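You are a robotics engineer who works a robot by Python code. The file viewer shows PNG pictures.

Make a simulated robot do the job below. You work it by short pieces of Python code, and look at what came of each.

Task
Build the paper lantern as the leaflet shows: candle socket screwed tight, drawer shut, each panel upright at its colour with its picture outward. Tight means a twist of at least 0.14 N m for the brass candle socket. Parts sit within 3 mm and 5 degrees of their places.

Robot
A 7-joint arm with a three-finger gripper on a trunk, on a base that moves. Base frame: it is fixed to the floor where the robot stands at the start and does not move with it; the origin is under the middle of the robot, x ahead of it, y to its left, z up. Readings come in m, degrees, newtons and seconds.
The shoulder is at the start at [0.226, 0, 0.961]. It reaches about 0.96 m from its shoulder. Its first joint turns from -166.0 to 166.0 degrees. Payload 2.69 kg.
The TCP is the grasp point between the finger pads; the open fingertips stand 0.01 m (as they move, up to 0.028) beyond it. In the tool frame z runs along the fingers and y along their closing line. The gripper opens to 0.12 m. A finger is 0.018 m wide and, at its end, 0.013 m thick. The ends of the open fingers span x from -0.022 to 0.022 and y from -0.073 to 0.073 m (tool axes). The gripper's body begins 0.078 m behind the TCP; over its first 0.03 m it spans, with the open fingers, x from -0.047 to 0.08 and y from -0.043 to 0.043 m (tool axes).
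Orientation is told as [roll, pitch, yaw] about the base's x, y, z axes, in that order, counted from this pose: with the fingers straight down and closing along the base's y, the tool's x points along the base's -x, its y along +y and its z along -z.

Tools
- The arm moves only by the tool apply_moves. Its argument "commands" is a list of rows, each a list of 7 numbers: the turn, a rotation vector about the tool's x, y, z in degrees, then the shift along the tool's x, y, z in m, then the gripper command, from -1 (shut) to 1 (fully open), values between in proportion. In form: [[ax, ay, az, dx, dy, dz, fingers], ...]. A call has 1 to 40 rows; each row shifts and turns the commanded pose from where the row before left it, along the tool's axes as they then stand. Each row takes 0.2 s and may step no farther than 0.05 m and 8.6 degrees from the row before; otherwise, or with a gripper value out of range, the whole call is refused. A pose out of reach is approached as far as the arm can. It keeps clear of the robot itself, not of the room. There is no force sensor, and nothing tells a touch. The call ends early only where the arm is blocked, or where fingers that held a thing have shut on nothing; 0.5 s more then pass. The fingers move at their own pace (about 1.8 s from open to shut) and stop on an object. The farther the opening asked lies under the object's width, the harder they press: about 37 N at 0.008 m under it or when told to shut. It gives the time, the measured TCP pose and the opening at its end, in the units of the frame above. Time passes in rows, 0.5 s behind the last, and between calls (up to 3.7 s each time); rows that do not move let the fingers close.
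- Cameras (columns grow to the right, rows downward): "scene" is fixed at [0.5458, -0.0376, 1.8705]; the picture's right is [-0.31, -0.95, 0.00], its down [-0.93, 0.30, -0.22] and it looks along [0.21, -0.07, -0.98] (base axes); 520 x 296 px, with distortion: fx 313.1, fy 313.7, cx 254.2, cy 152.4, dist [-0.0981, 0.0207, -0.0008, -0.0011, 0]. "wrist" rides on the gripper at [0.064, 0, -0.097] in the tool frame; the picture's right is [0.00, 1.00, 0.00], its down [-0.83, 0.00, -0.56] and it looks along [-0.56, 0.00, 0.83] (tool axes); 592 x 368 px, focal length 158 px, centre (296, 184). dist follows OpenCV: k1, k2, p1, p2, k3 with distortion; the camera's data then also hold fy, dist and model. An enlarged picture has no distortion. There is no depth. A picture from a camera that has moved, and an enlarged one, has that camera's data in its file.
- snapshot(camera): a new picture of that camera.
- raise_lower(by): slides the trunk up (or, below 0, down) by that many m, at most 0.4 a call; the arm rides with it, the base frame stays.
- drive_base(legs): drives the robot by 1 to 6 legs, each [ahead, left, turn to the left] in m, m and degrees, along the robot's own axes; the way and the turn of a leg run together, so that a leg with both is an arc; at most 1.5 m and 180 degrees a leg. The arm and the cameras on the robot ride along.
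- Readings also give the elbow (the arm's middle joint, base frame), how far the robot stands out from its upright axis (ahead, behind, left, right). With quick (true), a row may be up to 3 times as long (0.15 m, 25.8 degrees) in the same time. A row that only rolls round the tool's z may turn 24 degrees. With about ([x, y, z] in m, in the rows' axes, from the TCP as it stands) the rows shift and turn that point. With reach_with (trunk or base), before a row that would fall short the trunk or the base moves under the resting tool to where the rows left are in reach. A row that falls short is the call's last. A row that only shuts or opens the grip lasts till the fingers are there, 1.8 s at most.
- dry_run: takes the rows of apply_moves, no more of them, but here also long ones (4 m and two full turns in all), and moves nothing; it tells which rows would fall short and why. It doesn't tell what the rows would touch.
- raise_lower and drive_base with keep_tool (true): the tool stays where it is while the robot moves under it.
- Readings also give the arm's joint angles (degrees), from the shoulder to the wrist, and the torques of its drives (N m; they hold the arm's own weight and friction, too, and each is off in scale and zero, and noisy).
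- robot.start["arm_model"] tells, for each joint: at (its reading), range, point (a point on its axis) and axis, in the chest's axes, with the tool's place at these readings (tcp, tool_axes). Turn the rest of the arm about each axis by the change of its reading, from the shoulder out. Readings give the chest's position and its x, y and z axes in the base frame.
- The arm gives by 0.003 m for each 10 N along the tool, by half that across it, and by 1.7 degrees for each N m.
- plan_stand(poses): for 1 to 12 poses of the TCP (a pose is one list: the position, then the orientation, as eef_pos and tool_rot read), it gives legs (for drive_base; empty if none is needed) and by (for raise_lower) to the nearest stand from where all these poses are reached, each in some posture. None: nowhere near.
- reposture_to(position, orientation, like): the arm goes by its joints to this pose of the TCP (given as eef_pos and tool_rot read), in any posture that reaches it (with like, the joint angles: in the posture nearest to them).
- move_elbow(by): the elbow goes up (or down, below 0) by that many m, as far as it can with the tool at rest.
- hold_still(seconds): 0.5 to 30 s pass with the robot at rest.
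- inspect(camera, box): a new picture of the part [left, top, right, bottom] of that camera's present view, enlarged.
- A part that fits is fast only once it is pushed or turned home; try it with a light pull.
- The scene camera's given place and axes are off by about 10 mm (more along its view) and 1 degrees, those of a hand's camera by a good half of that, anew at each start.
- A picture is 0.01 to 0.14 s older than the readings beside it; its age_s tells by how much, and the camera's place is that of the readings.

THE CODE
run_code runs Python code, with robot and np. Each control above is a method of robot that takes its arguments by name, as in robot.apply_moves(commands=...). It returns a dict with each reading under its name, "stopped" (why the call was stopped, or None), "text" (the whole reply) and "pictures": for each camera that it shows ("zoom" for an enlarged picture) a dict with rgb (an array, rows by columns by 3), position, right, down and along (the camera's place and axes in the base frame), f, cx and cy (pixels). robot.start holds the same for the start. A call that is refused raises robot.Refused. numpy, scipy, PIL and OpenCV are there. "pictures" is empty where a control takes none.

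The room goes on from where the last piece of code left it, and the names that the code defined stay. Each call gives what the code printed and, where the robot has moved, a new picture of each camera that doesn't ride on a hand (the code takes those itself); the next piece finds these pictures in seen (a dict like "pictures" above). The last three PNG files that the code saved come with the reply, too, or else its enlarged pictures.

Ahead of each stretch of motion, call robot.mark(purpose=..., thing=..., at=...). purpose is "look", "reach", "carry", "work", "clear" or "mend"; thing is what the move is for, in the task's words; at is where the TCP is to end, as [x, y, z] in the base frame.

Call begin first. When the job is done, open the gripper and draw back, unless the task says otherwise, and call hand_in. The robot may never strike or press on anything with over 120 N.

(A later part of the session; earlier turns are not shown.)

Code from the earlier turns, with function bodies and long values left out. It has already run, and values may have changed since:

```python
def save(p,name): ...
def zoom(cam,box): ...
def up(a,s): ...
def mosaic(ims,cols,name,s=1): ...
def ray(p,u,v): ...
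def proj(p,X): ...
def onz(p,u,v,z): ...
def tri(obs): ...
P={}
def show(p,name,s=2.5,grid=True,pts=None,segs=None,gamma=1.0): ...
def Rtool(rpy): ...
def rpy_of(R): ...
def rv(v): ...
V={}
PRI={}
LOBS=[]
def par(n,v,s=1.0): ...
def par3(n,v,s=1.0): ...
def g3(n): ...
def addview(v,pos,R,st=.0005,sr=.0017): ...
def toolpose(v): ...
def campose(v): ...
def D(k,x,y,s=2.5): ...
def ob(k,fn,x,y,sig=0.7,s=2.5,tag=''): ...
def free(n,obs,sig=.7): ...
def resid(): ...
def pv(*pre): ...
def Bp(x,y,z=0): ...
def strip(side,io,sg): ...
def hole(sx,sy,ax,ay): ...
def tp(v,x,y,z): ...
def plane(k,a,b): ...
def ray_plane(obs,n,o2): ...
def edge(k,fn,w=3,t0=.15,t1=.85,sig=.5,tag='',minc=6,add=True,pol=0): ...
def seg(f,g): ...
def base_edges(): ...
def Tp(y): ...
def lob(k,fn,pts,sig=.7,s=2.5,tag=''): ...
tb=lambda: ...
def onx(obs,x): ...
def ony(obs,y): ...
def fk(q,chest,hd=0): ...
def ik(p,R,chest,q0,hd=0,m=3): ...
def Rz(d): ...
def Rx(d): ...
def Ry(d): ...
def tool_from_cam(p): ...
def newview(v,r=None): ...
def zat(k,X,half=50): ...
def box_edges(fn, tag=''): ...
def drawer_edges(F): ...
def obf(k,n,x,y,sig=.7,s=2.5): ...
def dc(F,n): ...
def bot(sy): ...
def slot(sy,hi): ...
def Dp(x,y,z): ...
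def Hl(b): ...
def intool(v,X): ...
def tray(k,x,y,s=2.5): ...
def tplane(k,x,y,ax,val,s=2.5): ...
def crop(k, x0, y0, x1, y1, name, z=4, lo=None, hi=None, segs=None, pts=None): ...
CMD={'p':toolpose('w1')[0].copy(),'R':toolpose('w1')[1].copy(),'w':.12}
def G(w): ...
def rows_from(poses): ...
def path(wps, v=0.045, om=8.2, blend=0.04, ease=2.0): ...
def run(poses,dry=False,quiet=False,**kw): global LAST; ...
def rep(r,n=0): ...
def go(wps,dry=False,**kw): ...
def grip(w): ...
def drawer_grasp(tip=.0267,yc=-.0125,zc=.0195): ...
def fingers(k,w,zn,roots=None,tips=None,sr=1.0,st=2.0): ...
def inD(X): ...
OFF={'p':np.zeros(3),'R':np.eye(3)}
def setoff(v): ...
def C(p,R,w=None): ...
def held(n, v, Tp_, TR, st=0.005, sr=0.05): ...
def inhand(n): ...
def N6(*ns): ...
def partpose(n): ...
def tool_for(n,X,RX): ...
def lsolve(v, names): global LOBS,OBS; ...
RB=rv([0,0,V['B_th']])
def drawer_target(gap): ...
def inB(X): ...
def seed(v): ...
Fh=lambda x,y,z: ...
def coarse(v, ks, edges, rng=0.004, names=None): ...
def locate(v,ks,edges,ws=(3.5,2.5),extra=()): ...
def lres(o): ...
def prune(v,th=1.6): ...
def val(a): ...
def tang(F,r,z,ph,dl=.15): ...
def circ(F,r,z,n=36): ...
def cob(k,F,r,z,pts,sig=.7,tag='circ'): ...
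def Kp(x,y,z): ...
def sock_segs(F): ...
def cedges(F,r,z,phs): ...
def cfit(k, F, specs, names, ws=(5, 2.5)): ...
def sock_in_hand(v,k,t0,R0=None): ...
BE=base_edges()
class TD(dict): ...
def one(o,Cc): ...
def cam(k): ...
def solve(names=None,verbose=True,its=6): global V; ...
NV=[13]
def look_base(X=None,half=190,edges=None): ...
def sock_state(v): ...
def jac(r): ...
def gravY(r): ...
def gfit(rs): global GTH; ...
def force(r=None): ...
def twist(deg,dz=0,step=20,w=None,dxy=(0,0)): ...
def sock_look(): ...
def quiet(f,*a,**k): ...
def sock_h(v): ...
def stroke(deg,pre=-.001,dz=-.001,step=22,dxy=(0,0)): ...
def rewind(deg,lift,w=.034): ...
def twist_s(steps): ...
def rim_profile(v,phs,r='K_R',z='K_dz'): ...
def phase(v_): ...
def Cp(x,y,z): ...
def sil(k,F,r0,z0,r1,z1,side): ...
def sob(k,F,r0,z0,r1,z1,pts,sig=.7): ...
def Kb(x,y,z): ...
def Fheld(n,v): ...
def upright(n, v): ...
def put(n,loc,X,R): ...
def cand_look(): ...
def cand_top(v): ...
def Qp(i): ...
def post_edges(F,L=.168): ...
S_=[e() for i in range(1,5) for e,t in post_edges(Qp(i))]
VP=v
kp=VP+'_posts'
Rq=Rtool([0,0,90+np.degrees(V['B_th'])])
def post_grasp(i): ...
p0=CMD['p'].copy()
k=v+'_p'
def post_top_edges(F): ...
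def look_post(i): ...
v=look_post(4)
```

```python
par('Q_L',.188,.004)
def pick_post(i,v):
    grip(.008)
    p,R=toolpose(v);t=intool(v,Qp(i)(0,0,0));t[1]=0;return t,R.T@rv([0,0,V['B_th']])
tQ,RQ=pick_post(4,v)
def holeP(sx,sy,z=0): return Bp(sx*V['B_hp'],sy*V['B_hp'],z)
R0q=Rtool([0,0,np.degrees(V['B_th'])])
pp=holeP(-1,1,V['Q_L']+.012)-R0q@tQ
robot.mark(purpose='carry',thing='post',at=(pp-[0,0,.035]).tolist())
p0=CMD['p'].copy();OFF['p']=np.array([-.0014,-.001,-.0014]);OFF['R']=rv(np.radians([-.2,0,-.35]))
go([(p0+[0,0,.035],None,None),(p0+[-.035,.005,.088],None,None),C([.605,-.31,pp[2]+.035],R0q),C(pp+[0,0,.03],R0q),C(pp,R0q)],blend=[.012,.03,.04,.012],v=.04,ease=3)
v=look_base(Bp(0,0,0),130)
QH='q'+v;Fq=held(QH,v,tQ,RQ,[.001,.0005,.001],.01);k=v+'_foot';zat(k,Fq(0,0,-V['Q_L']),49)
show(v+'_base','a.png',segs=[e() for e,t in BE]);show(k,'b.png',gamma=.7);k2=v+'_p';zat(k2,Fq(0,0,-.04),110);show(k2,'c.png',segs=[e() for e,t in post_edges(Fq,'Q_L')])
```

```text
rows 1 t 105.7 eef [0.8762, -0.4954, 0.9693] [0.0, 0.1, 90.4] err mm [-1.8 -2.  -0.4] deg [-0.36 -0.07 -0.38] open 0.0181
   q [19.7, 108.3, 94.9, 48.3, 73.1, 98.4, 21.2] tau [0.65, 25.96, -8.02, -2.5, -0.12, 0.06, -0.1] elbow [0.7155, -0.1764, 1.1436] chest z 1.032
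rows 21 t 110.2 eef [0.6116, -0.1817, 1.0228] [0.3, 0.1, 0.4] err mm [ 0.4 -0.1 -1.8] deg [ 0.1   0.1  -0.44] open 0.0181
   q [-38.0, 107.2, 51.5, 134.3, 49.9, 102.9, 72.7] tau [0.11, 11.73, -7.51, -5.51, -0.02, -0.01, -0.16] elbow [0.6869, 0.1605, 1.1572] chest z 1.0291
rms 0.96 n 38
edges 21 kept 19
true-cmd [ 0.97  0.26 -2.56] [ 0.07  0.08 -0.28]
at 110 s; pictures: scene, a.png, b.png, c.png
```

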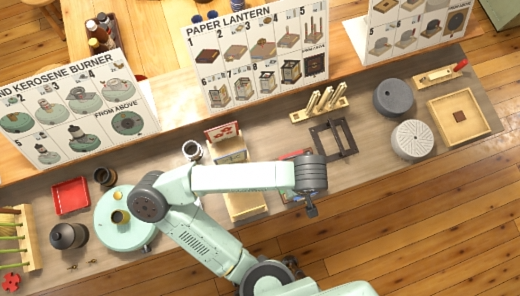

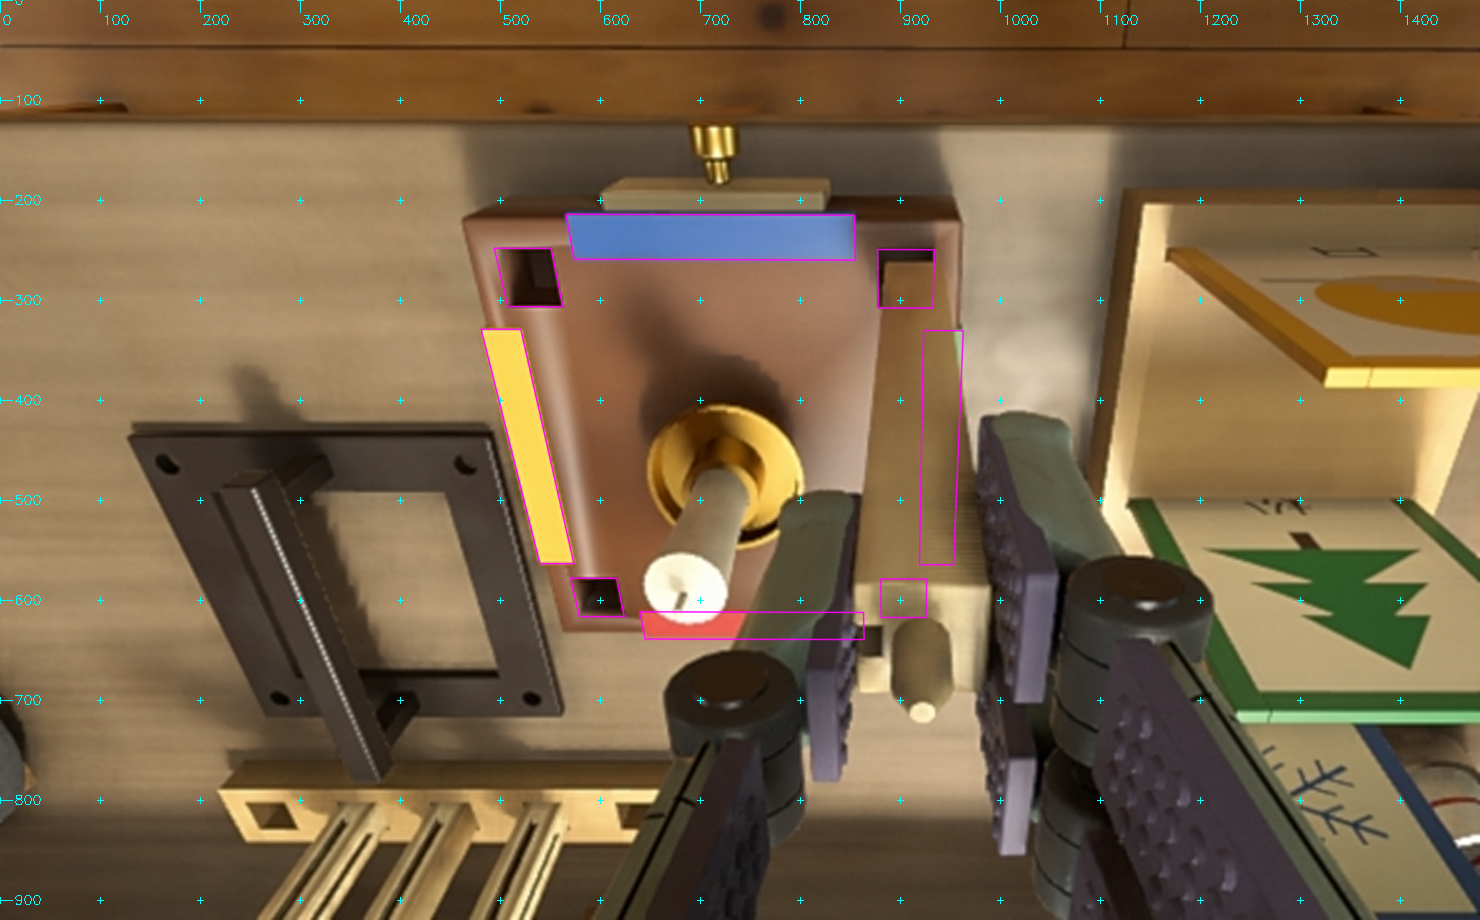

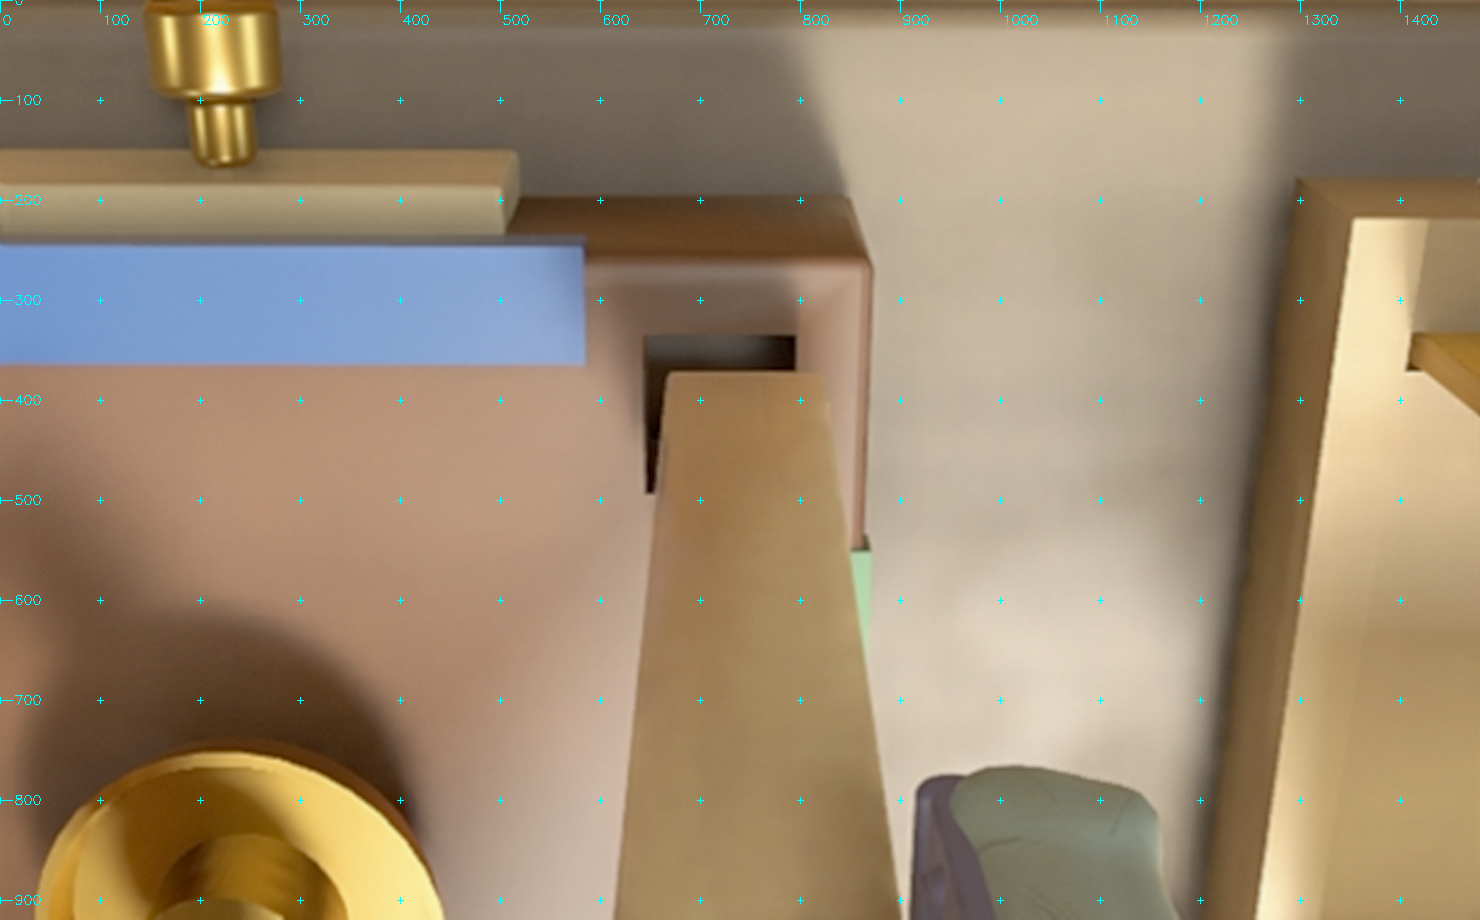

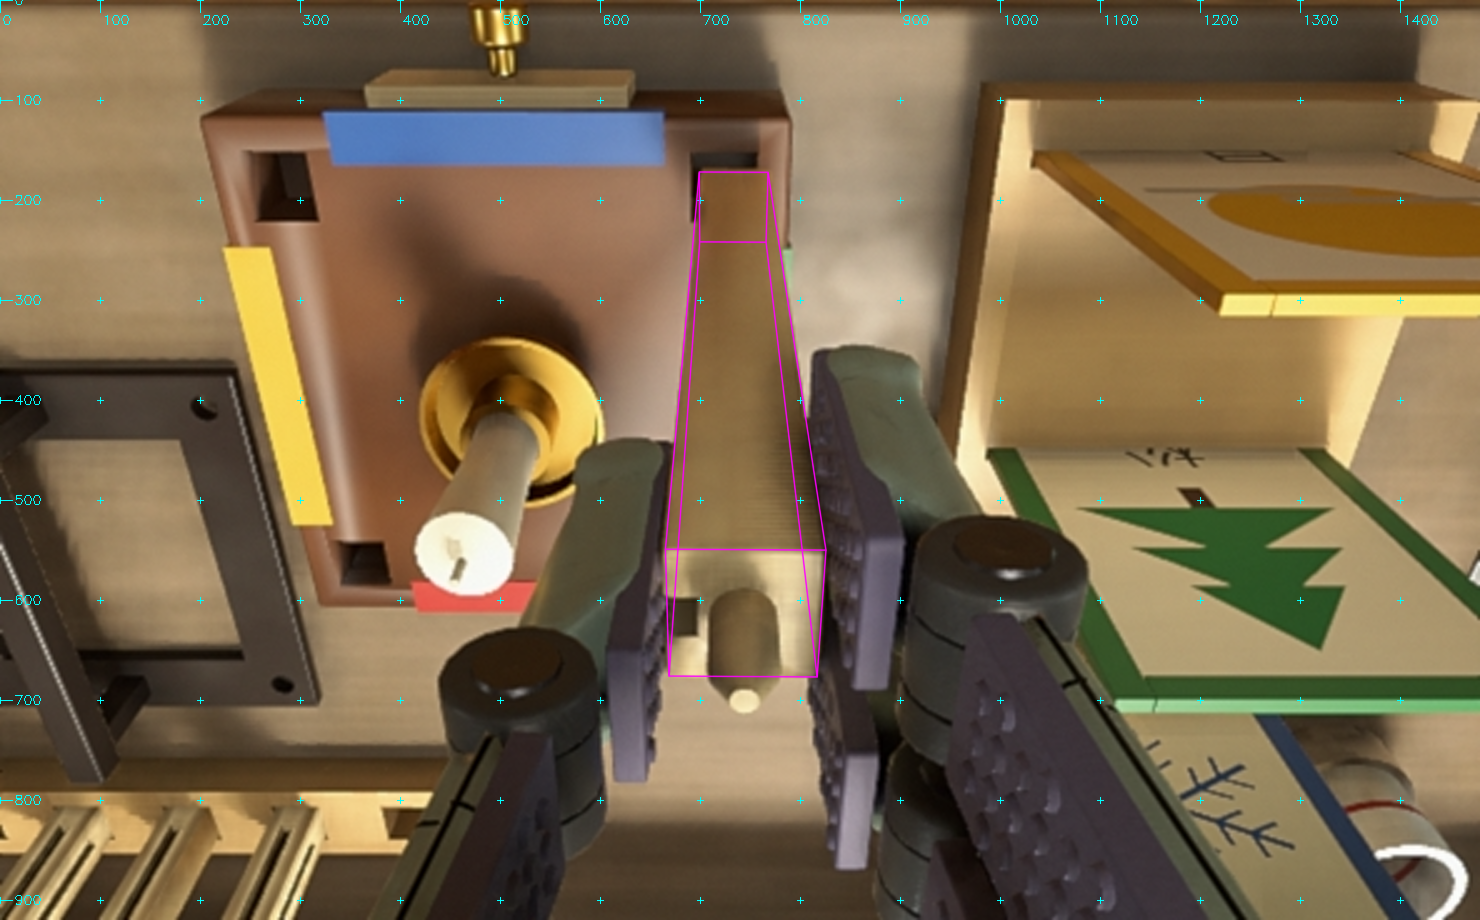

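```python
def fit_post(v,tQ,RQ):
    n='q'+v
    # part axes: x toward the camera, z up
    S=RQ.copy();j=int(np.argmax([ (RQ@Rz(a))[0,0] for a in(0,90,180,270)]));S=RQ@Rz(90*j)
    F=held(n,v,tQ,S,[.001,.0005,.0005],.01);kf,kt=v+'_foot',v+'_p'
    if kf not in P: zat(kf,F(0,0,-V['Q_L']),49)
    if kt not in P: zat(kt,F(0,0,-.04),110)
    E=dict((t,e) for e,t in post_edges(F,'Q_L'))
    for w in(7,2.5):
        LOBS[:]=[o for o in LOBS if not(o[0] in(kf,kt) and o[4]=='qh')]
        got=[edge(kf,E['y10'],w,tag='qh',sig=.3)]+[edge(kf,E[t],w,.02,.35,tag='qh',sig=.3,minc=3) for t in('z10','z11')]+[edge(kt,E[t],3,*r,tag='qh',minc=3) for t,r in(('y11',(.1,.9)),('x01',(.7,.95)),('x11',(.7,.95)),('z10',(.4,.8)),('z11',(.4,.8)))]
        quiet(lsolve,v,N6(n))
    print('post edges',[int(g is not None) for g in got],'res',max(np.abs(lres(o)).max() for o in LOBS if o[0] in(kf,kt) and o[4]=='qh').round(2))
    return n
def near_edges(sx,sy): return [(e,t) for e,t in BE if t.startswith('st')]
def post_state(v,n,sx,sy,pic=True):
    F=Fheld(n,v);d=rv([0,0,-V['B_th']])@(F(0,0,-V['Q_L'])-holeP(sx,sy));S=rv([0,0,-V['B_th']])@toolpose(v)[1]@inhand(n)[1]
    print('FOOT mm',(d*1000).round(2),'tilt deg',np.degrees(S[:2,2]).round(2),'yaw',round((np.degrees(np.arctan2(S[1,0],S[0,0]))+45)%90-45,2))
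    if pic:
        kf=v+'_foot'
        if kf not in P: zat(kf,F(0,0,-V['Q_L']),49)
        c=(proj(cam(kf),holeP(sx,sy))*2.5).astype(int);E=dict((t,e) for e,t in post_edges(F,'Q_L'))
        a=crop(kf,c[0]-130,c[1]-130,c[0]+130,c[1]+130,None,2.7);b=crop(kf,c[0]-130,c[1]-130,c[0]+130,c[1]+130,None,2.7,segs=[E[t]() for t in('y10','z10','z11')]+[e() for e,t in BE if t.startswith('ho%d%d'%(sx,sy))]);mosaic([a,b],2,'a.png')
    return d
def refine_foot(v):
    kf=v+'_foot';n=sum(edge(kf,e,2.5,tag='L:'+t,sig=.35) is not None for e,t in BE)
    quiet(lsolve,v,N6(v));prune(v,1.0);quiet(lsolve,v,N6(v));quiet(setoff,v)
def square(n,v):
    R=upright(n,v);S=rv([0,0,-V['B_th']])@R@inhand(n)[1];return Rz(-((np.degrees(np.arctan2(S[1,0],S[0,0]))+45)%90-45))@R
refine_foot(v);QH=fit_post(v,tQ,RQ);post_state(v,QH,-1,1);pv(QH+'t',QH+'r')
```

```text
post edges [1, 1, 1, 1, 1, 1, 1, 1] res 0.73
FOOT mm [ 1.37  2.85 11.65] tilt deg [ 0.26 -0.56] yaw -0.17
qw43t.x=0.0013(0.2)  qw43t.y=-0.0002(0.1)  qw43t.z=-0.0018(0.4)
qw43r.x=-0.0031(0.5)  qw43r.y=0.0043(1.0)  qw43r.z=0.0018(7.2)
at 110 s; pictures: a.png
```

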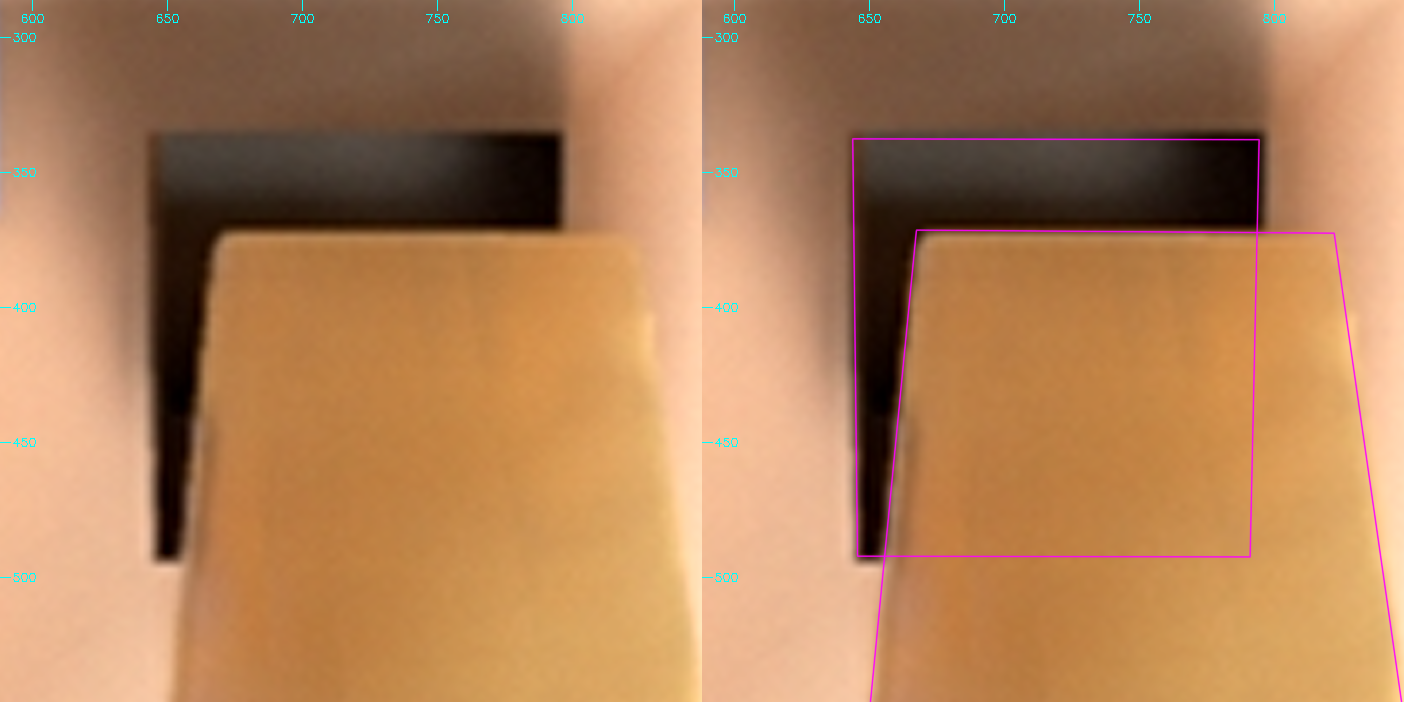

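```python
qfoot=[0,0,-V['Q_L']]
Ru=square(QH,v)
go([put(QH,qfoot,holeP(-1,1,.008),Ru),put(QH,qfoot,holeP(-1,1,.003),Ru)],v=.004,ease=1,blend=0)
def post_look(sx,sy,refit=False):
    global QH
    v=quiet(look_base,Bp(0,0,0),130);zat(v+'_foot',holeP(sx,sy),49);refine_foot(v)
    if refit: QH=fit_post(v,*inhand(QH))
    d=post_state(v,QH,sx,sy);setoff(v);force();return v,d
v,d=post_look(-1,1)
```

```text
rows 4 t 111.3 eef [0.6086, -0.1821, 1.014] [-0.4, -0.3, 0.5] err mm [-0.4  0.6 -1.9] deg [-0.04 -0.04 -0.52] open 0.0181
   q [-38.1, 106.5, 51.9, 135.8, 50.9, 101.7, 72.0] tau [1.05, 11.24, -7.45, -5.26, 0.0, -0.05, -0.11] elbow [0.6886, 0.1607, 1.1497] chest z 1.0291
FOOT mm [-0.02 -0.76  3.13] tilt deg [-0.11  0.18] yaw -0.05
true-cmd [ 0.59  0.05 -1.85] [-0.04 -0.04 -0.4 ]
force by hand [-0.6 -0.3 -0.1] twist -0.002
at 111 s; pictures: scene, a.png
```

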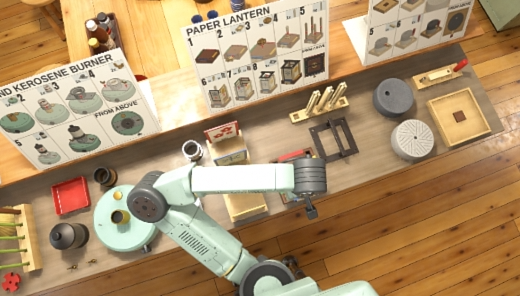

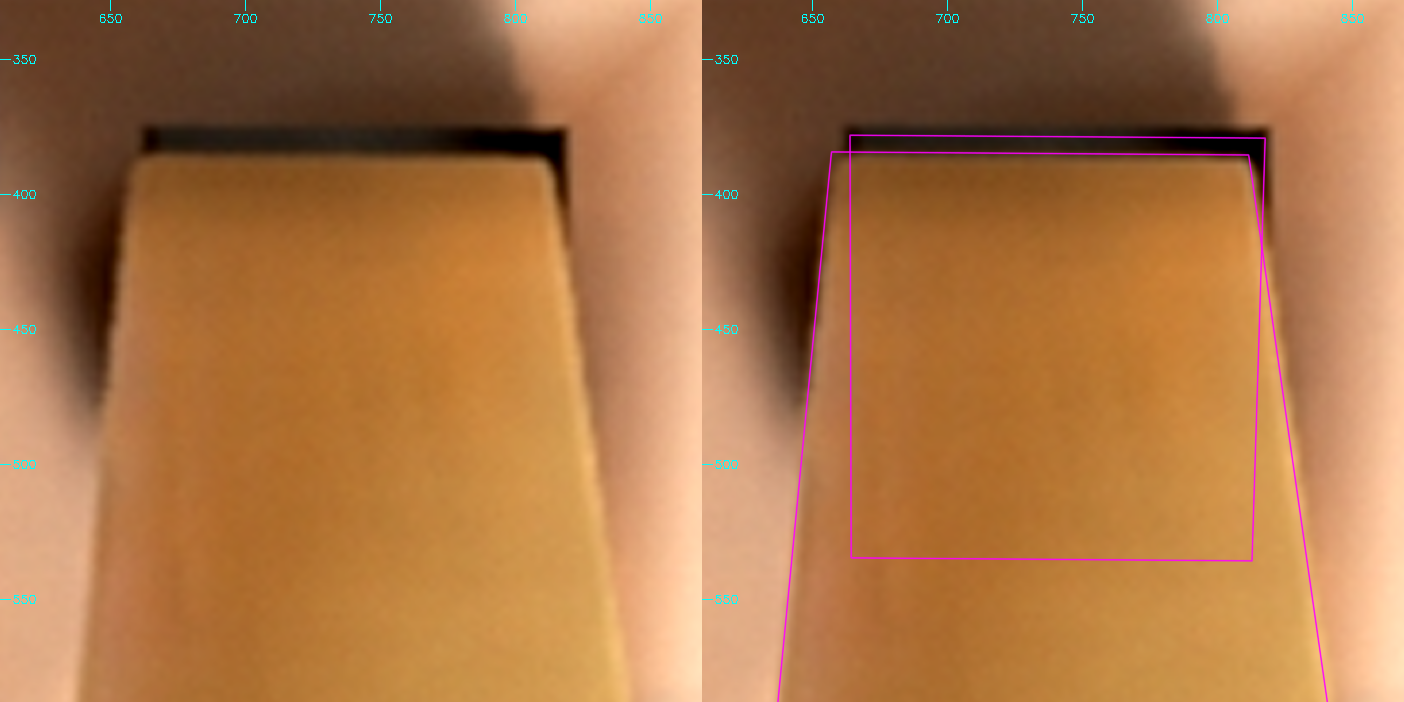

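```python
p0=CMD['p'].copy();R_=CMD['R'].copy();c=np.array([-.00025,.0007,0])
run([(p0+c+[0,0,-.0012],R_,.008),(p0+c+[0,0,-.0035],R_,.008),(p0+c+[0,0,-.0065],R_,.008)])
v,d=post_look(-1,1)
```

```text
rows 3 t 112.2 eef [0.6089, -0.1822, 1.0096] [-0.4, -0.3, 0.5] err mm [ 0.2 -0.2  0.2] deg [-0.04 -0.04 -0.52] open 0.0181
   q [-38.2, 106.2, 52.5, 136.5, 51.4, 101.3, 71.8] tau [0.75, 10.98, -7.36, -4.91, 0.01, -0.02, -0.08] elbow [0.6861, 0.158, 1.154] chest z 1.0291
FOOT mm [-0.54 -0.8  -1.86] tilt deg [-0.08  0.19] yaw -0.1
true-cmd [ 0.41 -0.66 -0.34] [-0.05 -0.01 -0.44]
force by hand [-0.5 -0.  -1.1] twist 0.028
at 112 s; pictures: scene, a.png
```

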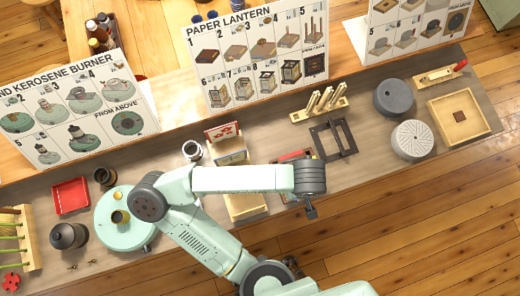

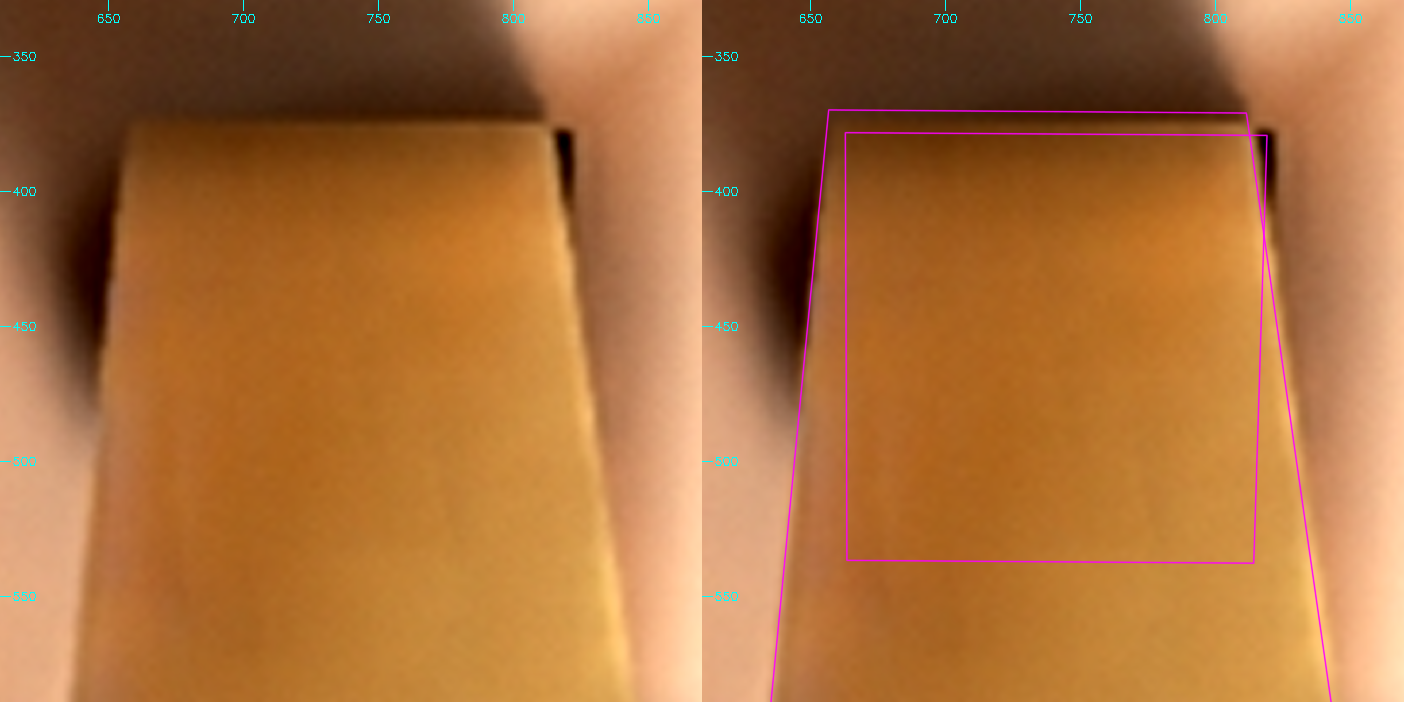

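```python
p0=CMD['p'].copy();c=np.array([.0004,.0008,0])
run([(p0+c,R_,.008),(p0+c+[0,0,-.002],R_,.008),(p0+c+[0,0,-.0045],R_,.008)])
v,d=post_look(-1,1)
```

```text
rows 3 t 113.1 eef [0.6088, -0.1819, 1.0048] [-0.5, -0.2, 0.5] err mm [-0.3 -0.7 -0.1] deg [-0.14  0.06 -0.52] open 0.0181
   q [-38.5, 105.6, 53.0, 137.1, 52.0, 101.0, 71.8] tau [0.77, 11.4, -7.34, -5.45, 0.0, 0.01, -0.1] elbow [0.6853, 0.1632, 1.1498] chest z 1.0291
FOOT mm [-0.22  0.06 -6.63] tilt deg [-0.06  0.18] yaw -0.17
true-cmd [ 0.4  -0.63 -0.61] [-0.04  0.01 -0.51]
force by hand [-0.3 -0.   0.5] twist 0.008
at 113 s; pictures: scene, a.png
```

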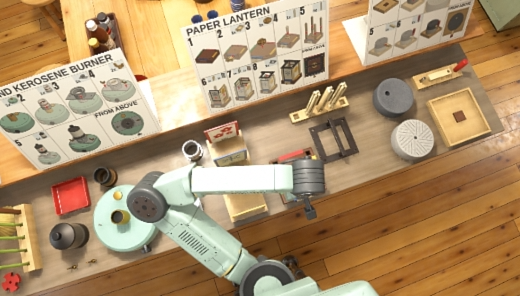

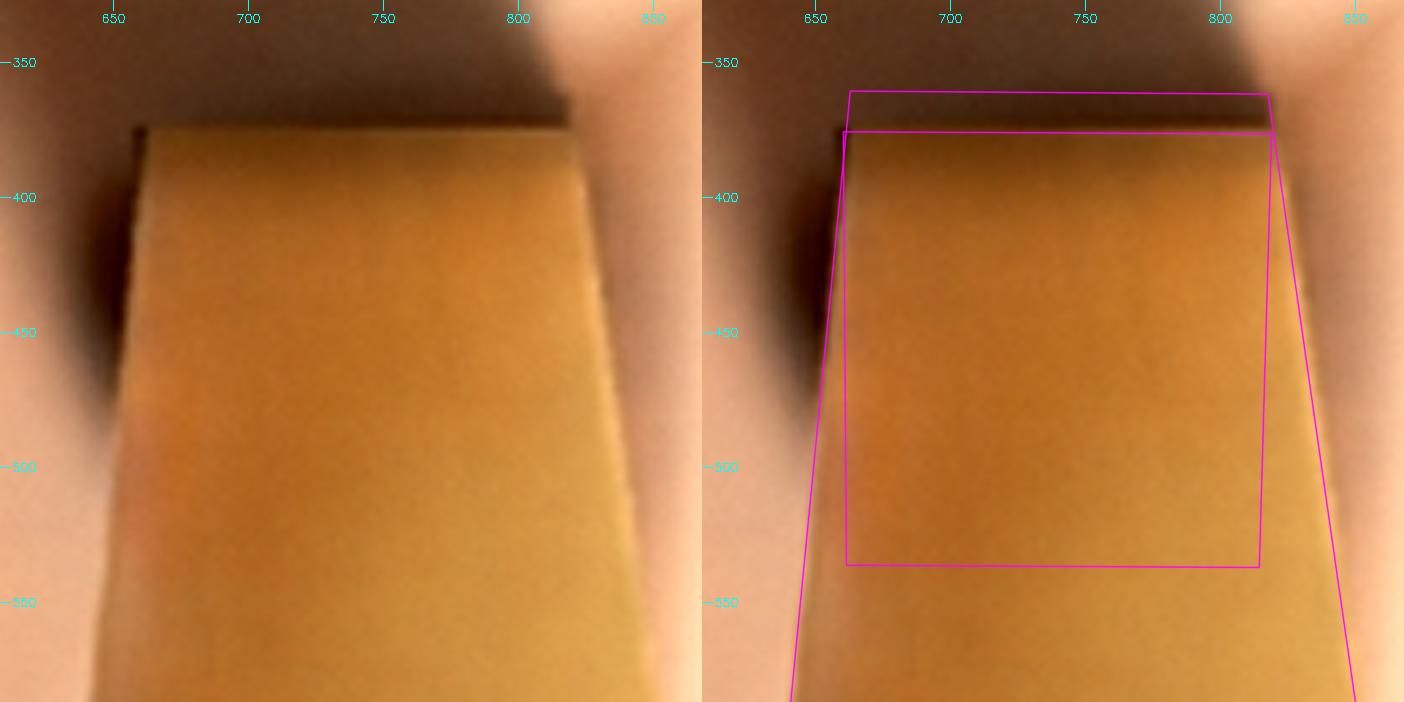

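```python
for q,(sx,sy) in [((400,218),(-1,-1)),((1080,215),(-1,1))]:
    print('hole depth',inB(ray_plane(D('w1_base',*q),RB[:,0],hole(sx,sy,1,1)())))
robot.mark(purpose='work',thing='post',at=(CMD['p']+OFF['p']-[0,0,.017]).tolist())
go([(CMD['p']+[.0002,-.0001,-.019],None,0)],v=.006,ease=1.5)
v,d=post_look(-1,1)
```

```text
hole depth [-0.0511 -0.0625 -0.0266]
hole depth [-0.0511  0.064  -0.0276]
rows 5 t 114.6 eef [0.6093, -0.1811, 0.9853] [-0.4, -0.2, 0.5] err mm [-0.   0.2 -0.6] deg [-0.04  0.06 -0.52] open 0.0181
   q [-38.6, 104.4, 55.3, 139.1, 54.3, 99.7, 71.4] tau [0.77, 11.92, -7.16, -5.34, -0.03, 0.06, -0.11] elbow [0.6925, 0.1603, 1.139] chest z 1.0291
FOOT mm [ -0.06   0.05 -25.03] tilt deg [-0.07  0.16] yaw -0.17
true-cmd [ 0.31 -0.6  -0.01] [-0.02 -0.   -0.51]
force by hand [-0.2  0.2  0.7] twist -0.002
at 115 s; pictures: scene, a.png
```

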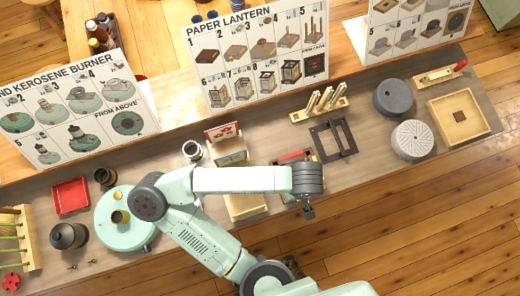

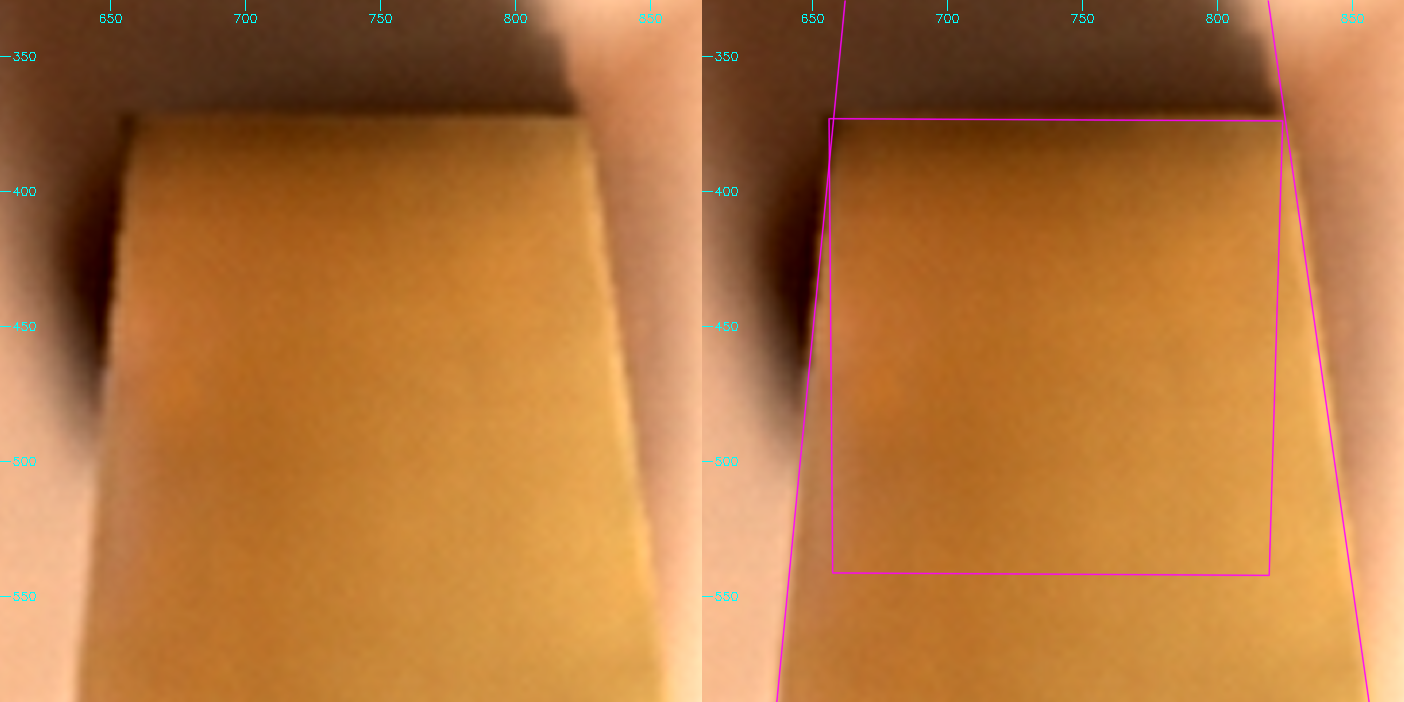

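```python
go([(CMD['p']+[0,0,-.008],None,0)],v=.004,ease=1)
v,d=post_look(-1,1)
def slip(v):
    F=Fheld(QH,v);k=v+'_p';zat(k,F(0,0,0),60);n='sl'+v;par(n,0,.01)
    E=dict((t,e) for e,t in post_edges(lambda x,y,z:F(x,y,z+V[n]),.05))
    e=edge(k,E['y11'],12,tag='slip',minc=3);quiet(lsolve,v,[n]);LOBS[:]=[o for o in LOBS if o[4]!='slip'];print('slip up mm',round(V[n]*1000,2),e is not None,'top over base',round(inB(F(0,0,V[n]))[2]*1000,2))
slip(v)
```

```text
rows 4 t 115.6 eef [0.6085, -0.181, 0.9845] [-0.6, -0.2, 0.5] err mm [-0.8  0.3  6.6] deg [-0.24  0.06 -0.52] open 0.0181
   q [-38.7, 103.9, 55.8, 139.4, 54.9, 99.4, 71.5] tau [1.01, 10.81, -3.36, -1.71, 0.12, -0.08, -0.15] elbow [0.6917, 0.1642, 1.1382] chest z 1.0295
FOOT mm [ -0.07  -0.01 -27.73] tilt deg [-0.06  0.33] yaw -0.06
true-cmd [ 0.33 -0.11  5.29] [-0.19  0.01 -0.4 ]
force by hand [ -0.   -0.7 -16.7] twist -0.042
slip up mm 0.15 True top over base 160.42
at 116 s; pictures: scene, a.png
```

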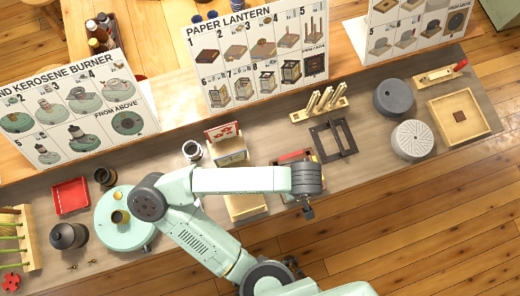

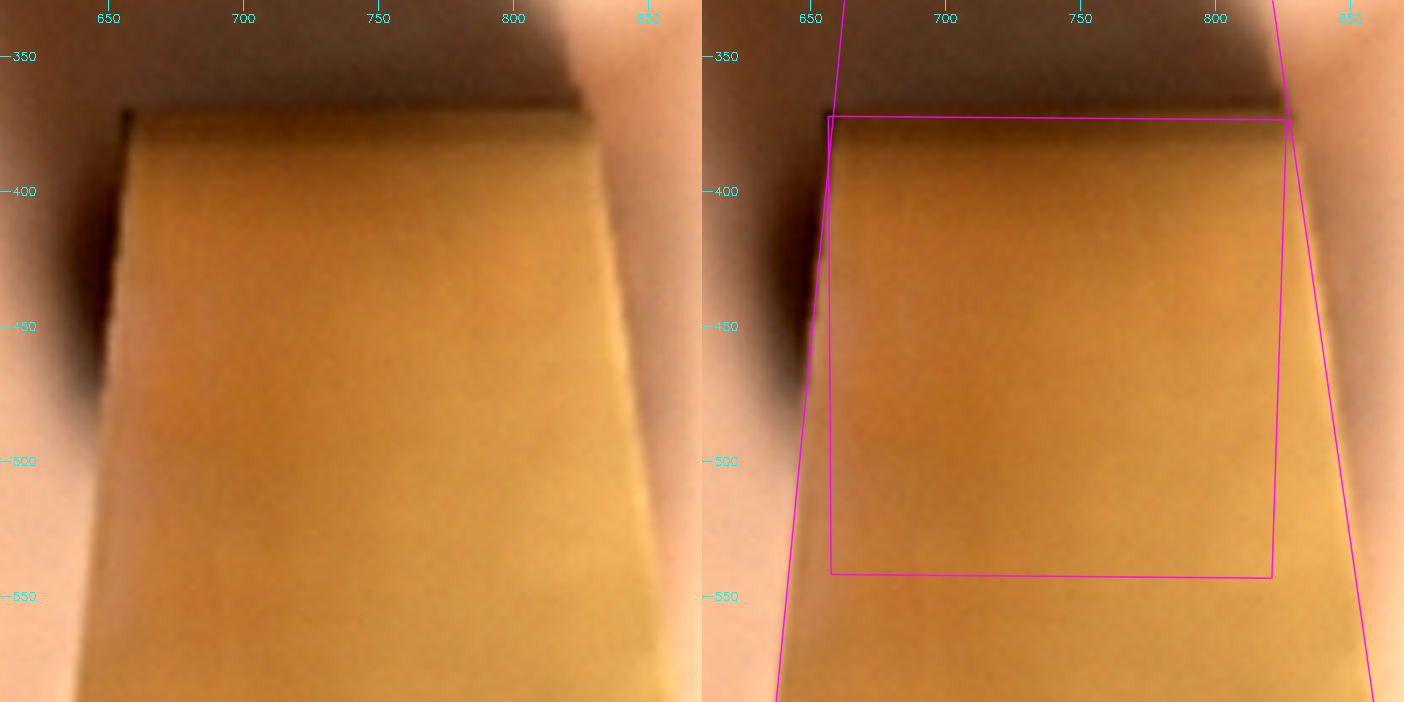

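```python
go([(CMD['p']+[0,0,.0085],None,0)],v=.005,ease=1)
v,d=post_look(-1,1);slip(v)
```

```text
rows 3 t 116.5 eef [0.6102, -0.1799, 0.9858] [-0.7, -0.2, 0.4] err mm [ 0.9  1.4 -0.6] deg [-0.34  0.06 -0.62] open 0.0181
   q [-38.8, 104.0, 55.1, 139.1, 54.4, 99.8, 71.6] tau [0.7, 11.81, -7.04, -5.38, -0.13, 0.41, -0.08] elbow [0.6927, 0.1637, 1.1374] chest z 1.029
FOOT mm [  0.26   0.13 -24.94] tilt deg [0.01 0.48] yaw -0.11
true-cmd [ 0.87  0.52 -0.42] [-0.34  0.07 -0.45]
force by hand [-0.2  1.3  1.3] twist 0.028
slip up mm 0.19 True top over base 163.25
at 117 s; pictures: scene, a.png
```

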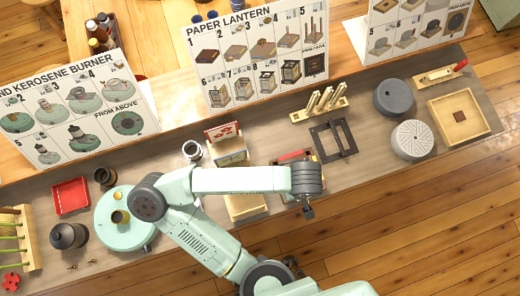

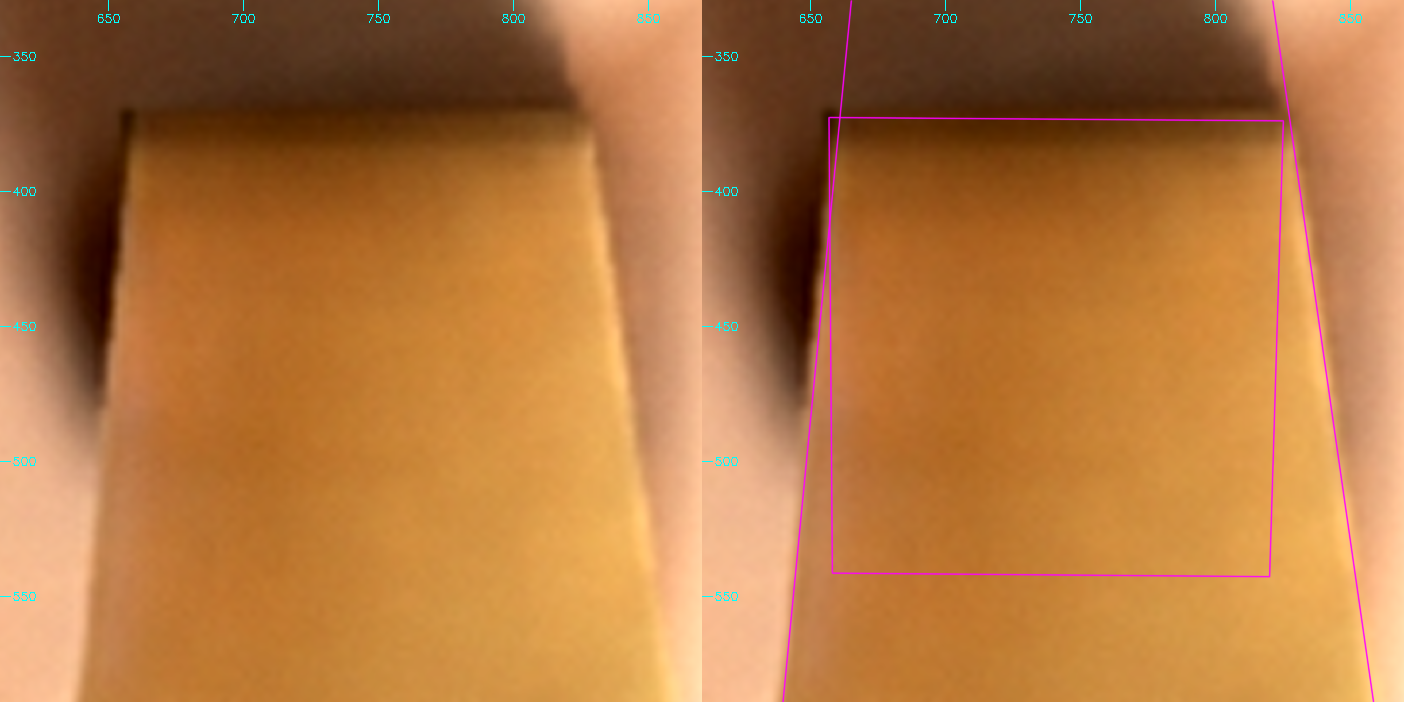

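```python
F=Qp(1)
for k,qs in [('w2_rk',[(285,170),(342,238)]),('w31_c',[(600,501),(624,503)])]:
    for q in qs: print('groove end z',ray_plane(D(k,*q),RB[:,1],F(0,V['Q_h'],0)))
for q in [(1001,287),(845,275)]: print(ray_plane(D(kp,*q),RB[:,0],F(-V['Q_h'],0,0)))
for q in [(830,869),(615,868),(385,868),(160,868)]: print('top',ray_plane(D(kp,*q),RB[:,0],F(-V['Q_h'],0,0)))
k=v+'_h';zat(k,holeP(-1,-1),49);c=(proj(cam(k),holeP(-1,-1))*2.5).astype(int)
S_=[(hole(-1,-1,*a)()-[0,0,.028],hole(-1,-1,*b)()-[0,0,.028]) for a,b in [((-1,-1),(1,-1)),((1,-1),(1,1))]]
a=crop(k,c[0]-130,c[1]-130,c[0]+130,c[1]+130,None,2.7,0,90);b=crop(k,c[0]-130,c[1]-130,c[0]+130,c[1]+130,None,2.7,0,90,segs=S_);mosaic([a,b],2,'a.png')
```

```text
groove end z [ 0.8729 -0.3509  0.8103]
groove end z [ 0.8783 -0.3509  0.8099]
groove end z [ 0.8734 -0.3509  0.8128]
groove end z [ 0.8784 -0.3509  0.8108]
[ 0.8669 -0.36    0.8121]
[ 0.8674 -0.4061  0.8118]
top [ 0.867  -0.3644  0.9715]
top [ 0.8674 -0.4108  0.9712]
top [ 0.8679 -0.4578  0.9712]
top [ 0.8683 -0.5014  0.9712]
at 117 s; pictures: a.png
```

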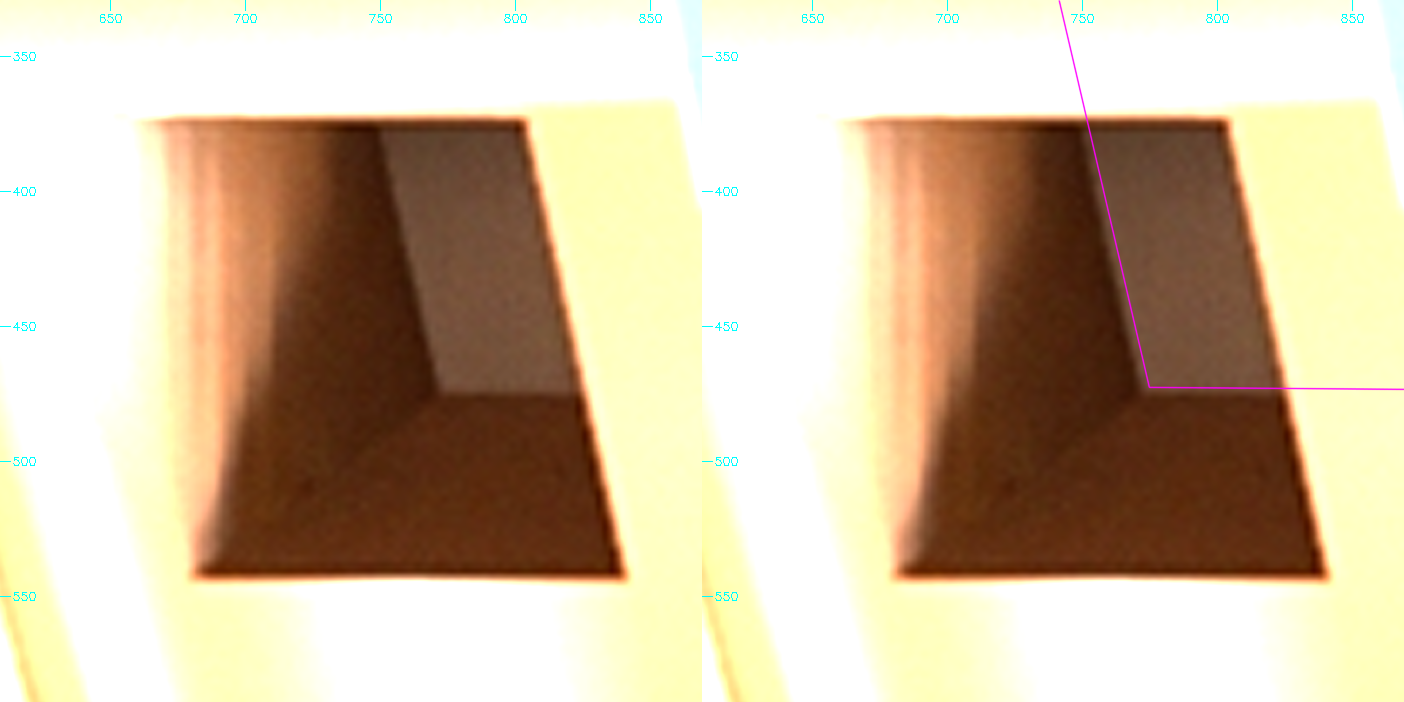

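```python
V['Q_top']=.9712;PRI['Q_top']=(.9712,.0003)
go([(CMD['p']+[-.0003,-.0006,-.0042],None,0)],v=.003,ease=.01)
def release_and_fetch(i):
    robot.mark(purpose='clear',thing='post',at=(CMD['p']+[0,0,.06]).tolist())
    grip(.031)
    robot.mark(purpose='reach',thing='post',at=post_grasp(i).tolist())
    p0=CMD['p'].copy();OFF['p']=np.array([-.0003,-.003,-.0008]);OFF['R']=rv(np.radians([-.28,-.08,-.25]));g=post_grasp(i)
    go([(p0+[0,0,.075],None,.031),C(g+[0,0,.095],Rq,.031),C(g+[0,0,.05],Rq,.031),C(g,Rq,.031)],blend=[.02,.03,.01],v=.04,ease=3)
    return look_post(i)
v=release_and_fetch(3)
```

```text
rows 2 t 117.1 eef [0.6097, -0.1805, 0.9829] [-0.6, -0.2, 0.5] err mm [0.7 1.4 0.7] deg [-0.24  0.06 -0.52] open 0.0181
   q [-38.7, 103.9, 55.7, 139.4, 54.8, 99.6, 71.5] tau [1.11, 10.89, -5.71, -3.6, 0.14, 0.1, -0.19] elbow [0.6912, 0.1643, 1.1322] chest z 1.0292
rows 1 t 117.9 eef [0.6101, -0.1813, 0.9814] [-0.5, -0.2, 0.5] err mm [ 1.1  0.6 -0.8] deg [-0.14  0.06 -0.52] open 0.0312
   q [-38.7, 103.8, 55.9, 139.6, 55.1, 99.4, 71.4] tau [0.49, 12.32, -7.06, -4.52, -0.1, 0.02, -0.07] elbow [0.6879, 0.1636, 1.1347] chest z 1.0291
rows 19 t 122.2 eef [0.8745, -0.4493, 0.9671] [0.1, -0.2, 90.3] err mm [-2.8 -0.2 -1.9] deg [-0.08  0.02 -0.44] open 0.0312
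   q [9.9, 108.6, 91.2, 61.5, 72.9, 97.9, 17.4] tau [1.0, 23.92, -8.97, -3.32, -0.08, 0.01, -0.06] elbow [0.7362, -0.124, 1.1437] chest z 1.0315
true-cmd [-2.07 -1.61 -1.54] [-0.12 -0.   -0.32]
post top in tool [ 1.3876 -1.7499 -3.7481]
at 122 s; pictures: scene, a.png
```

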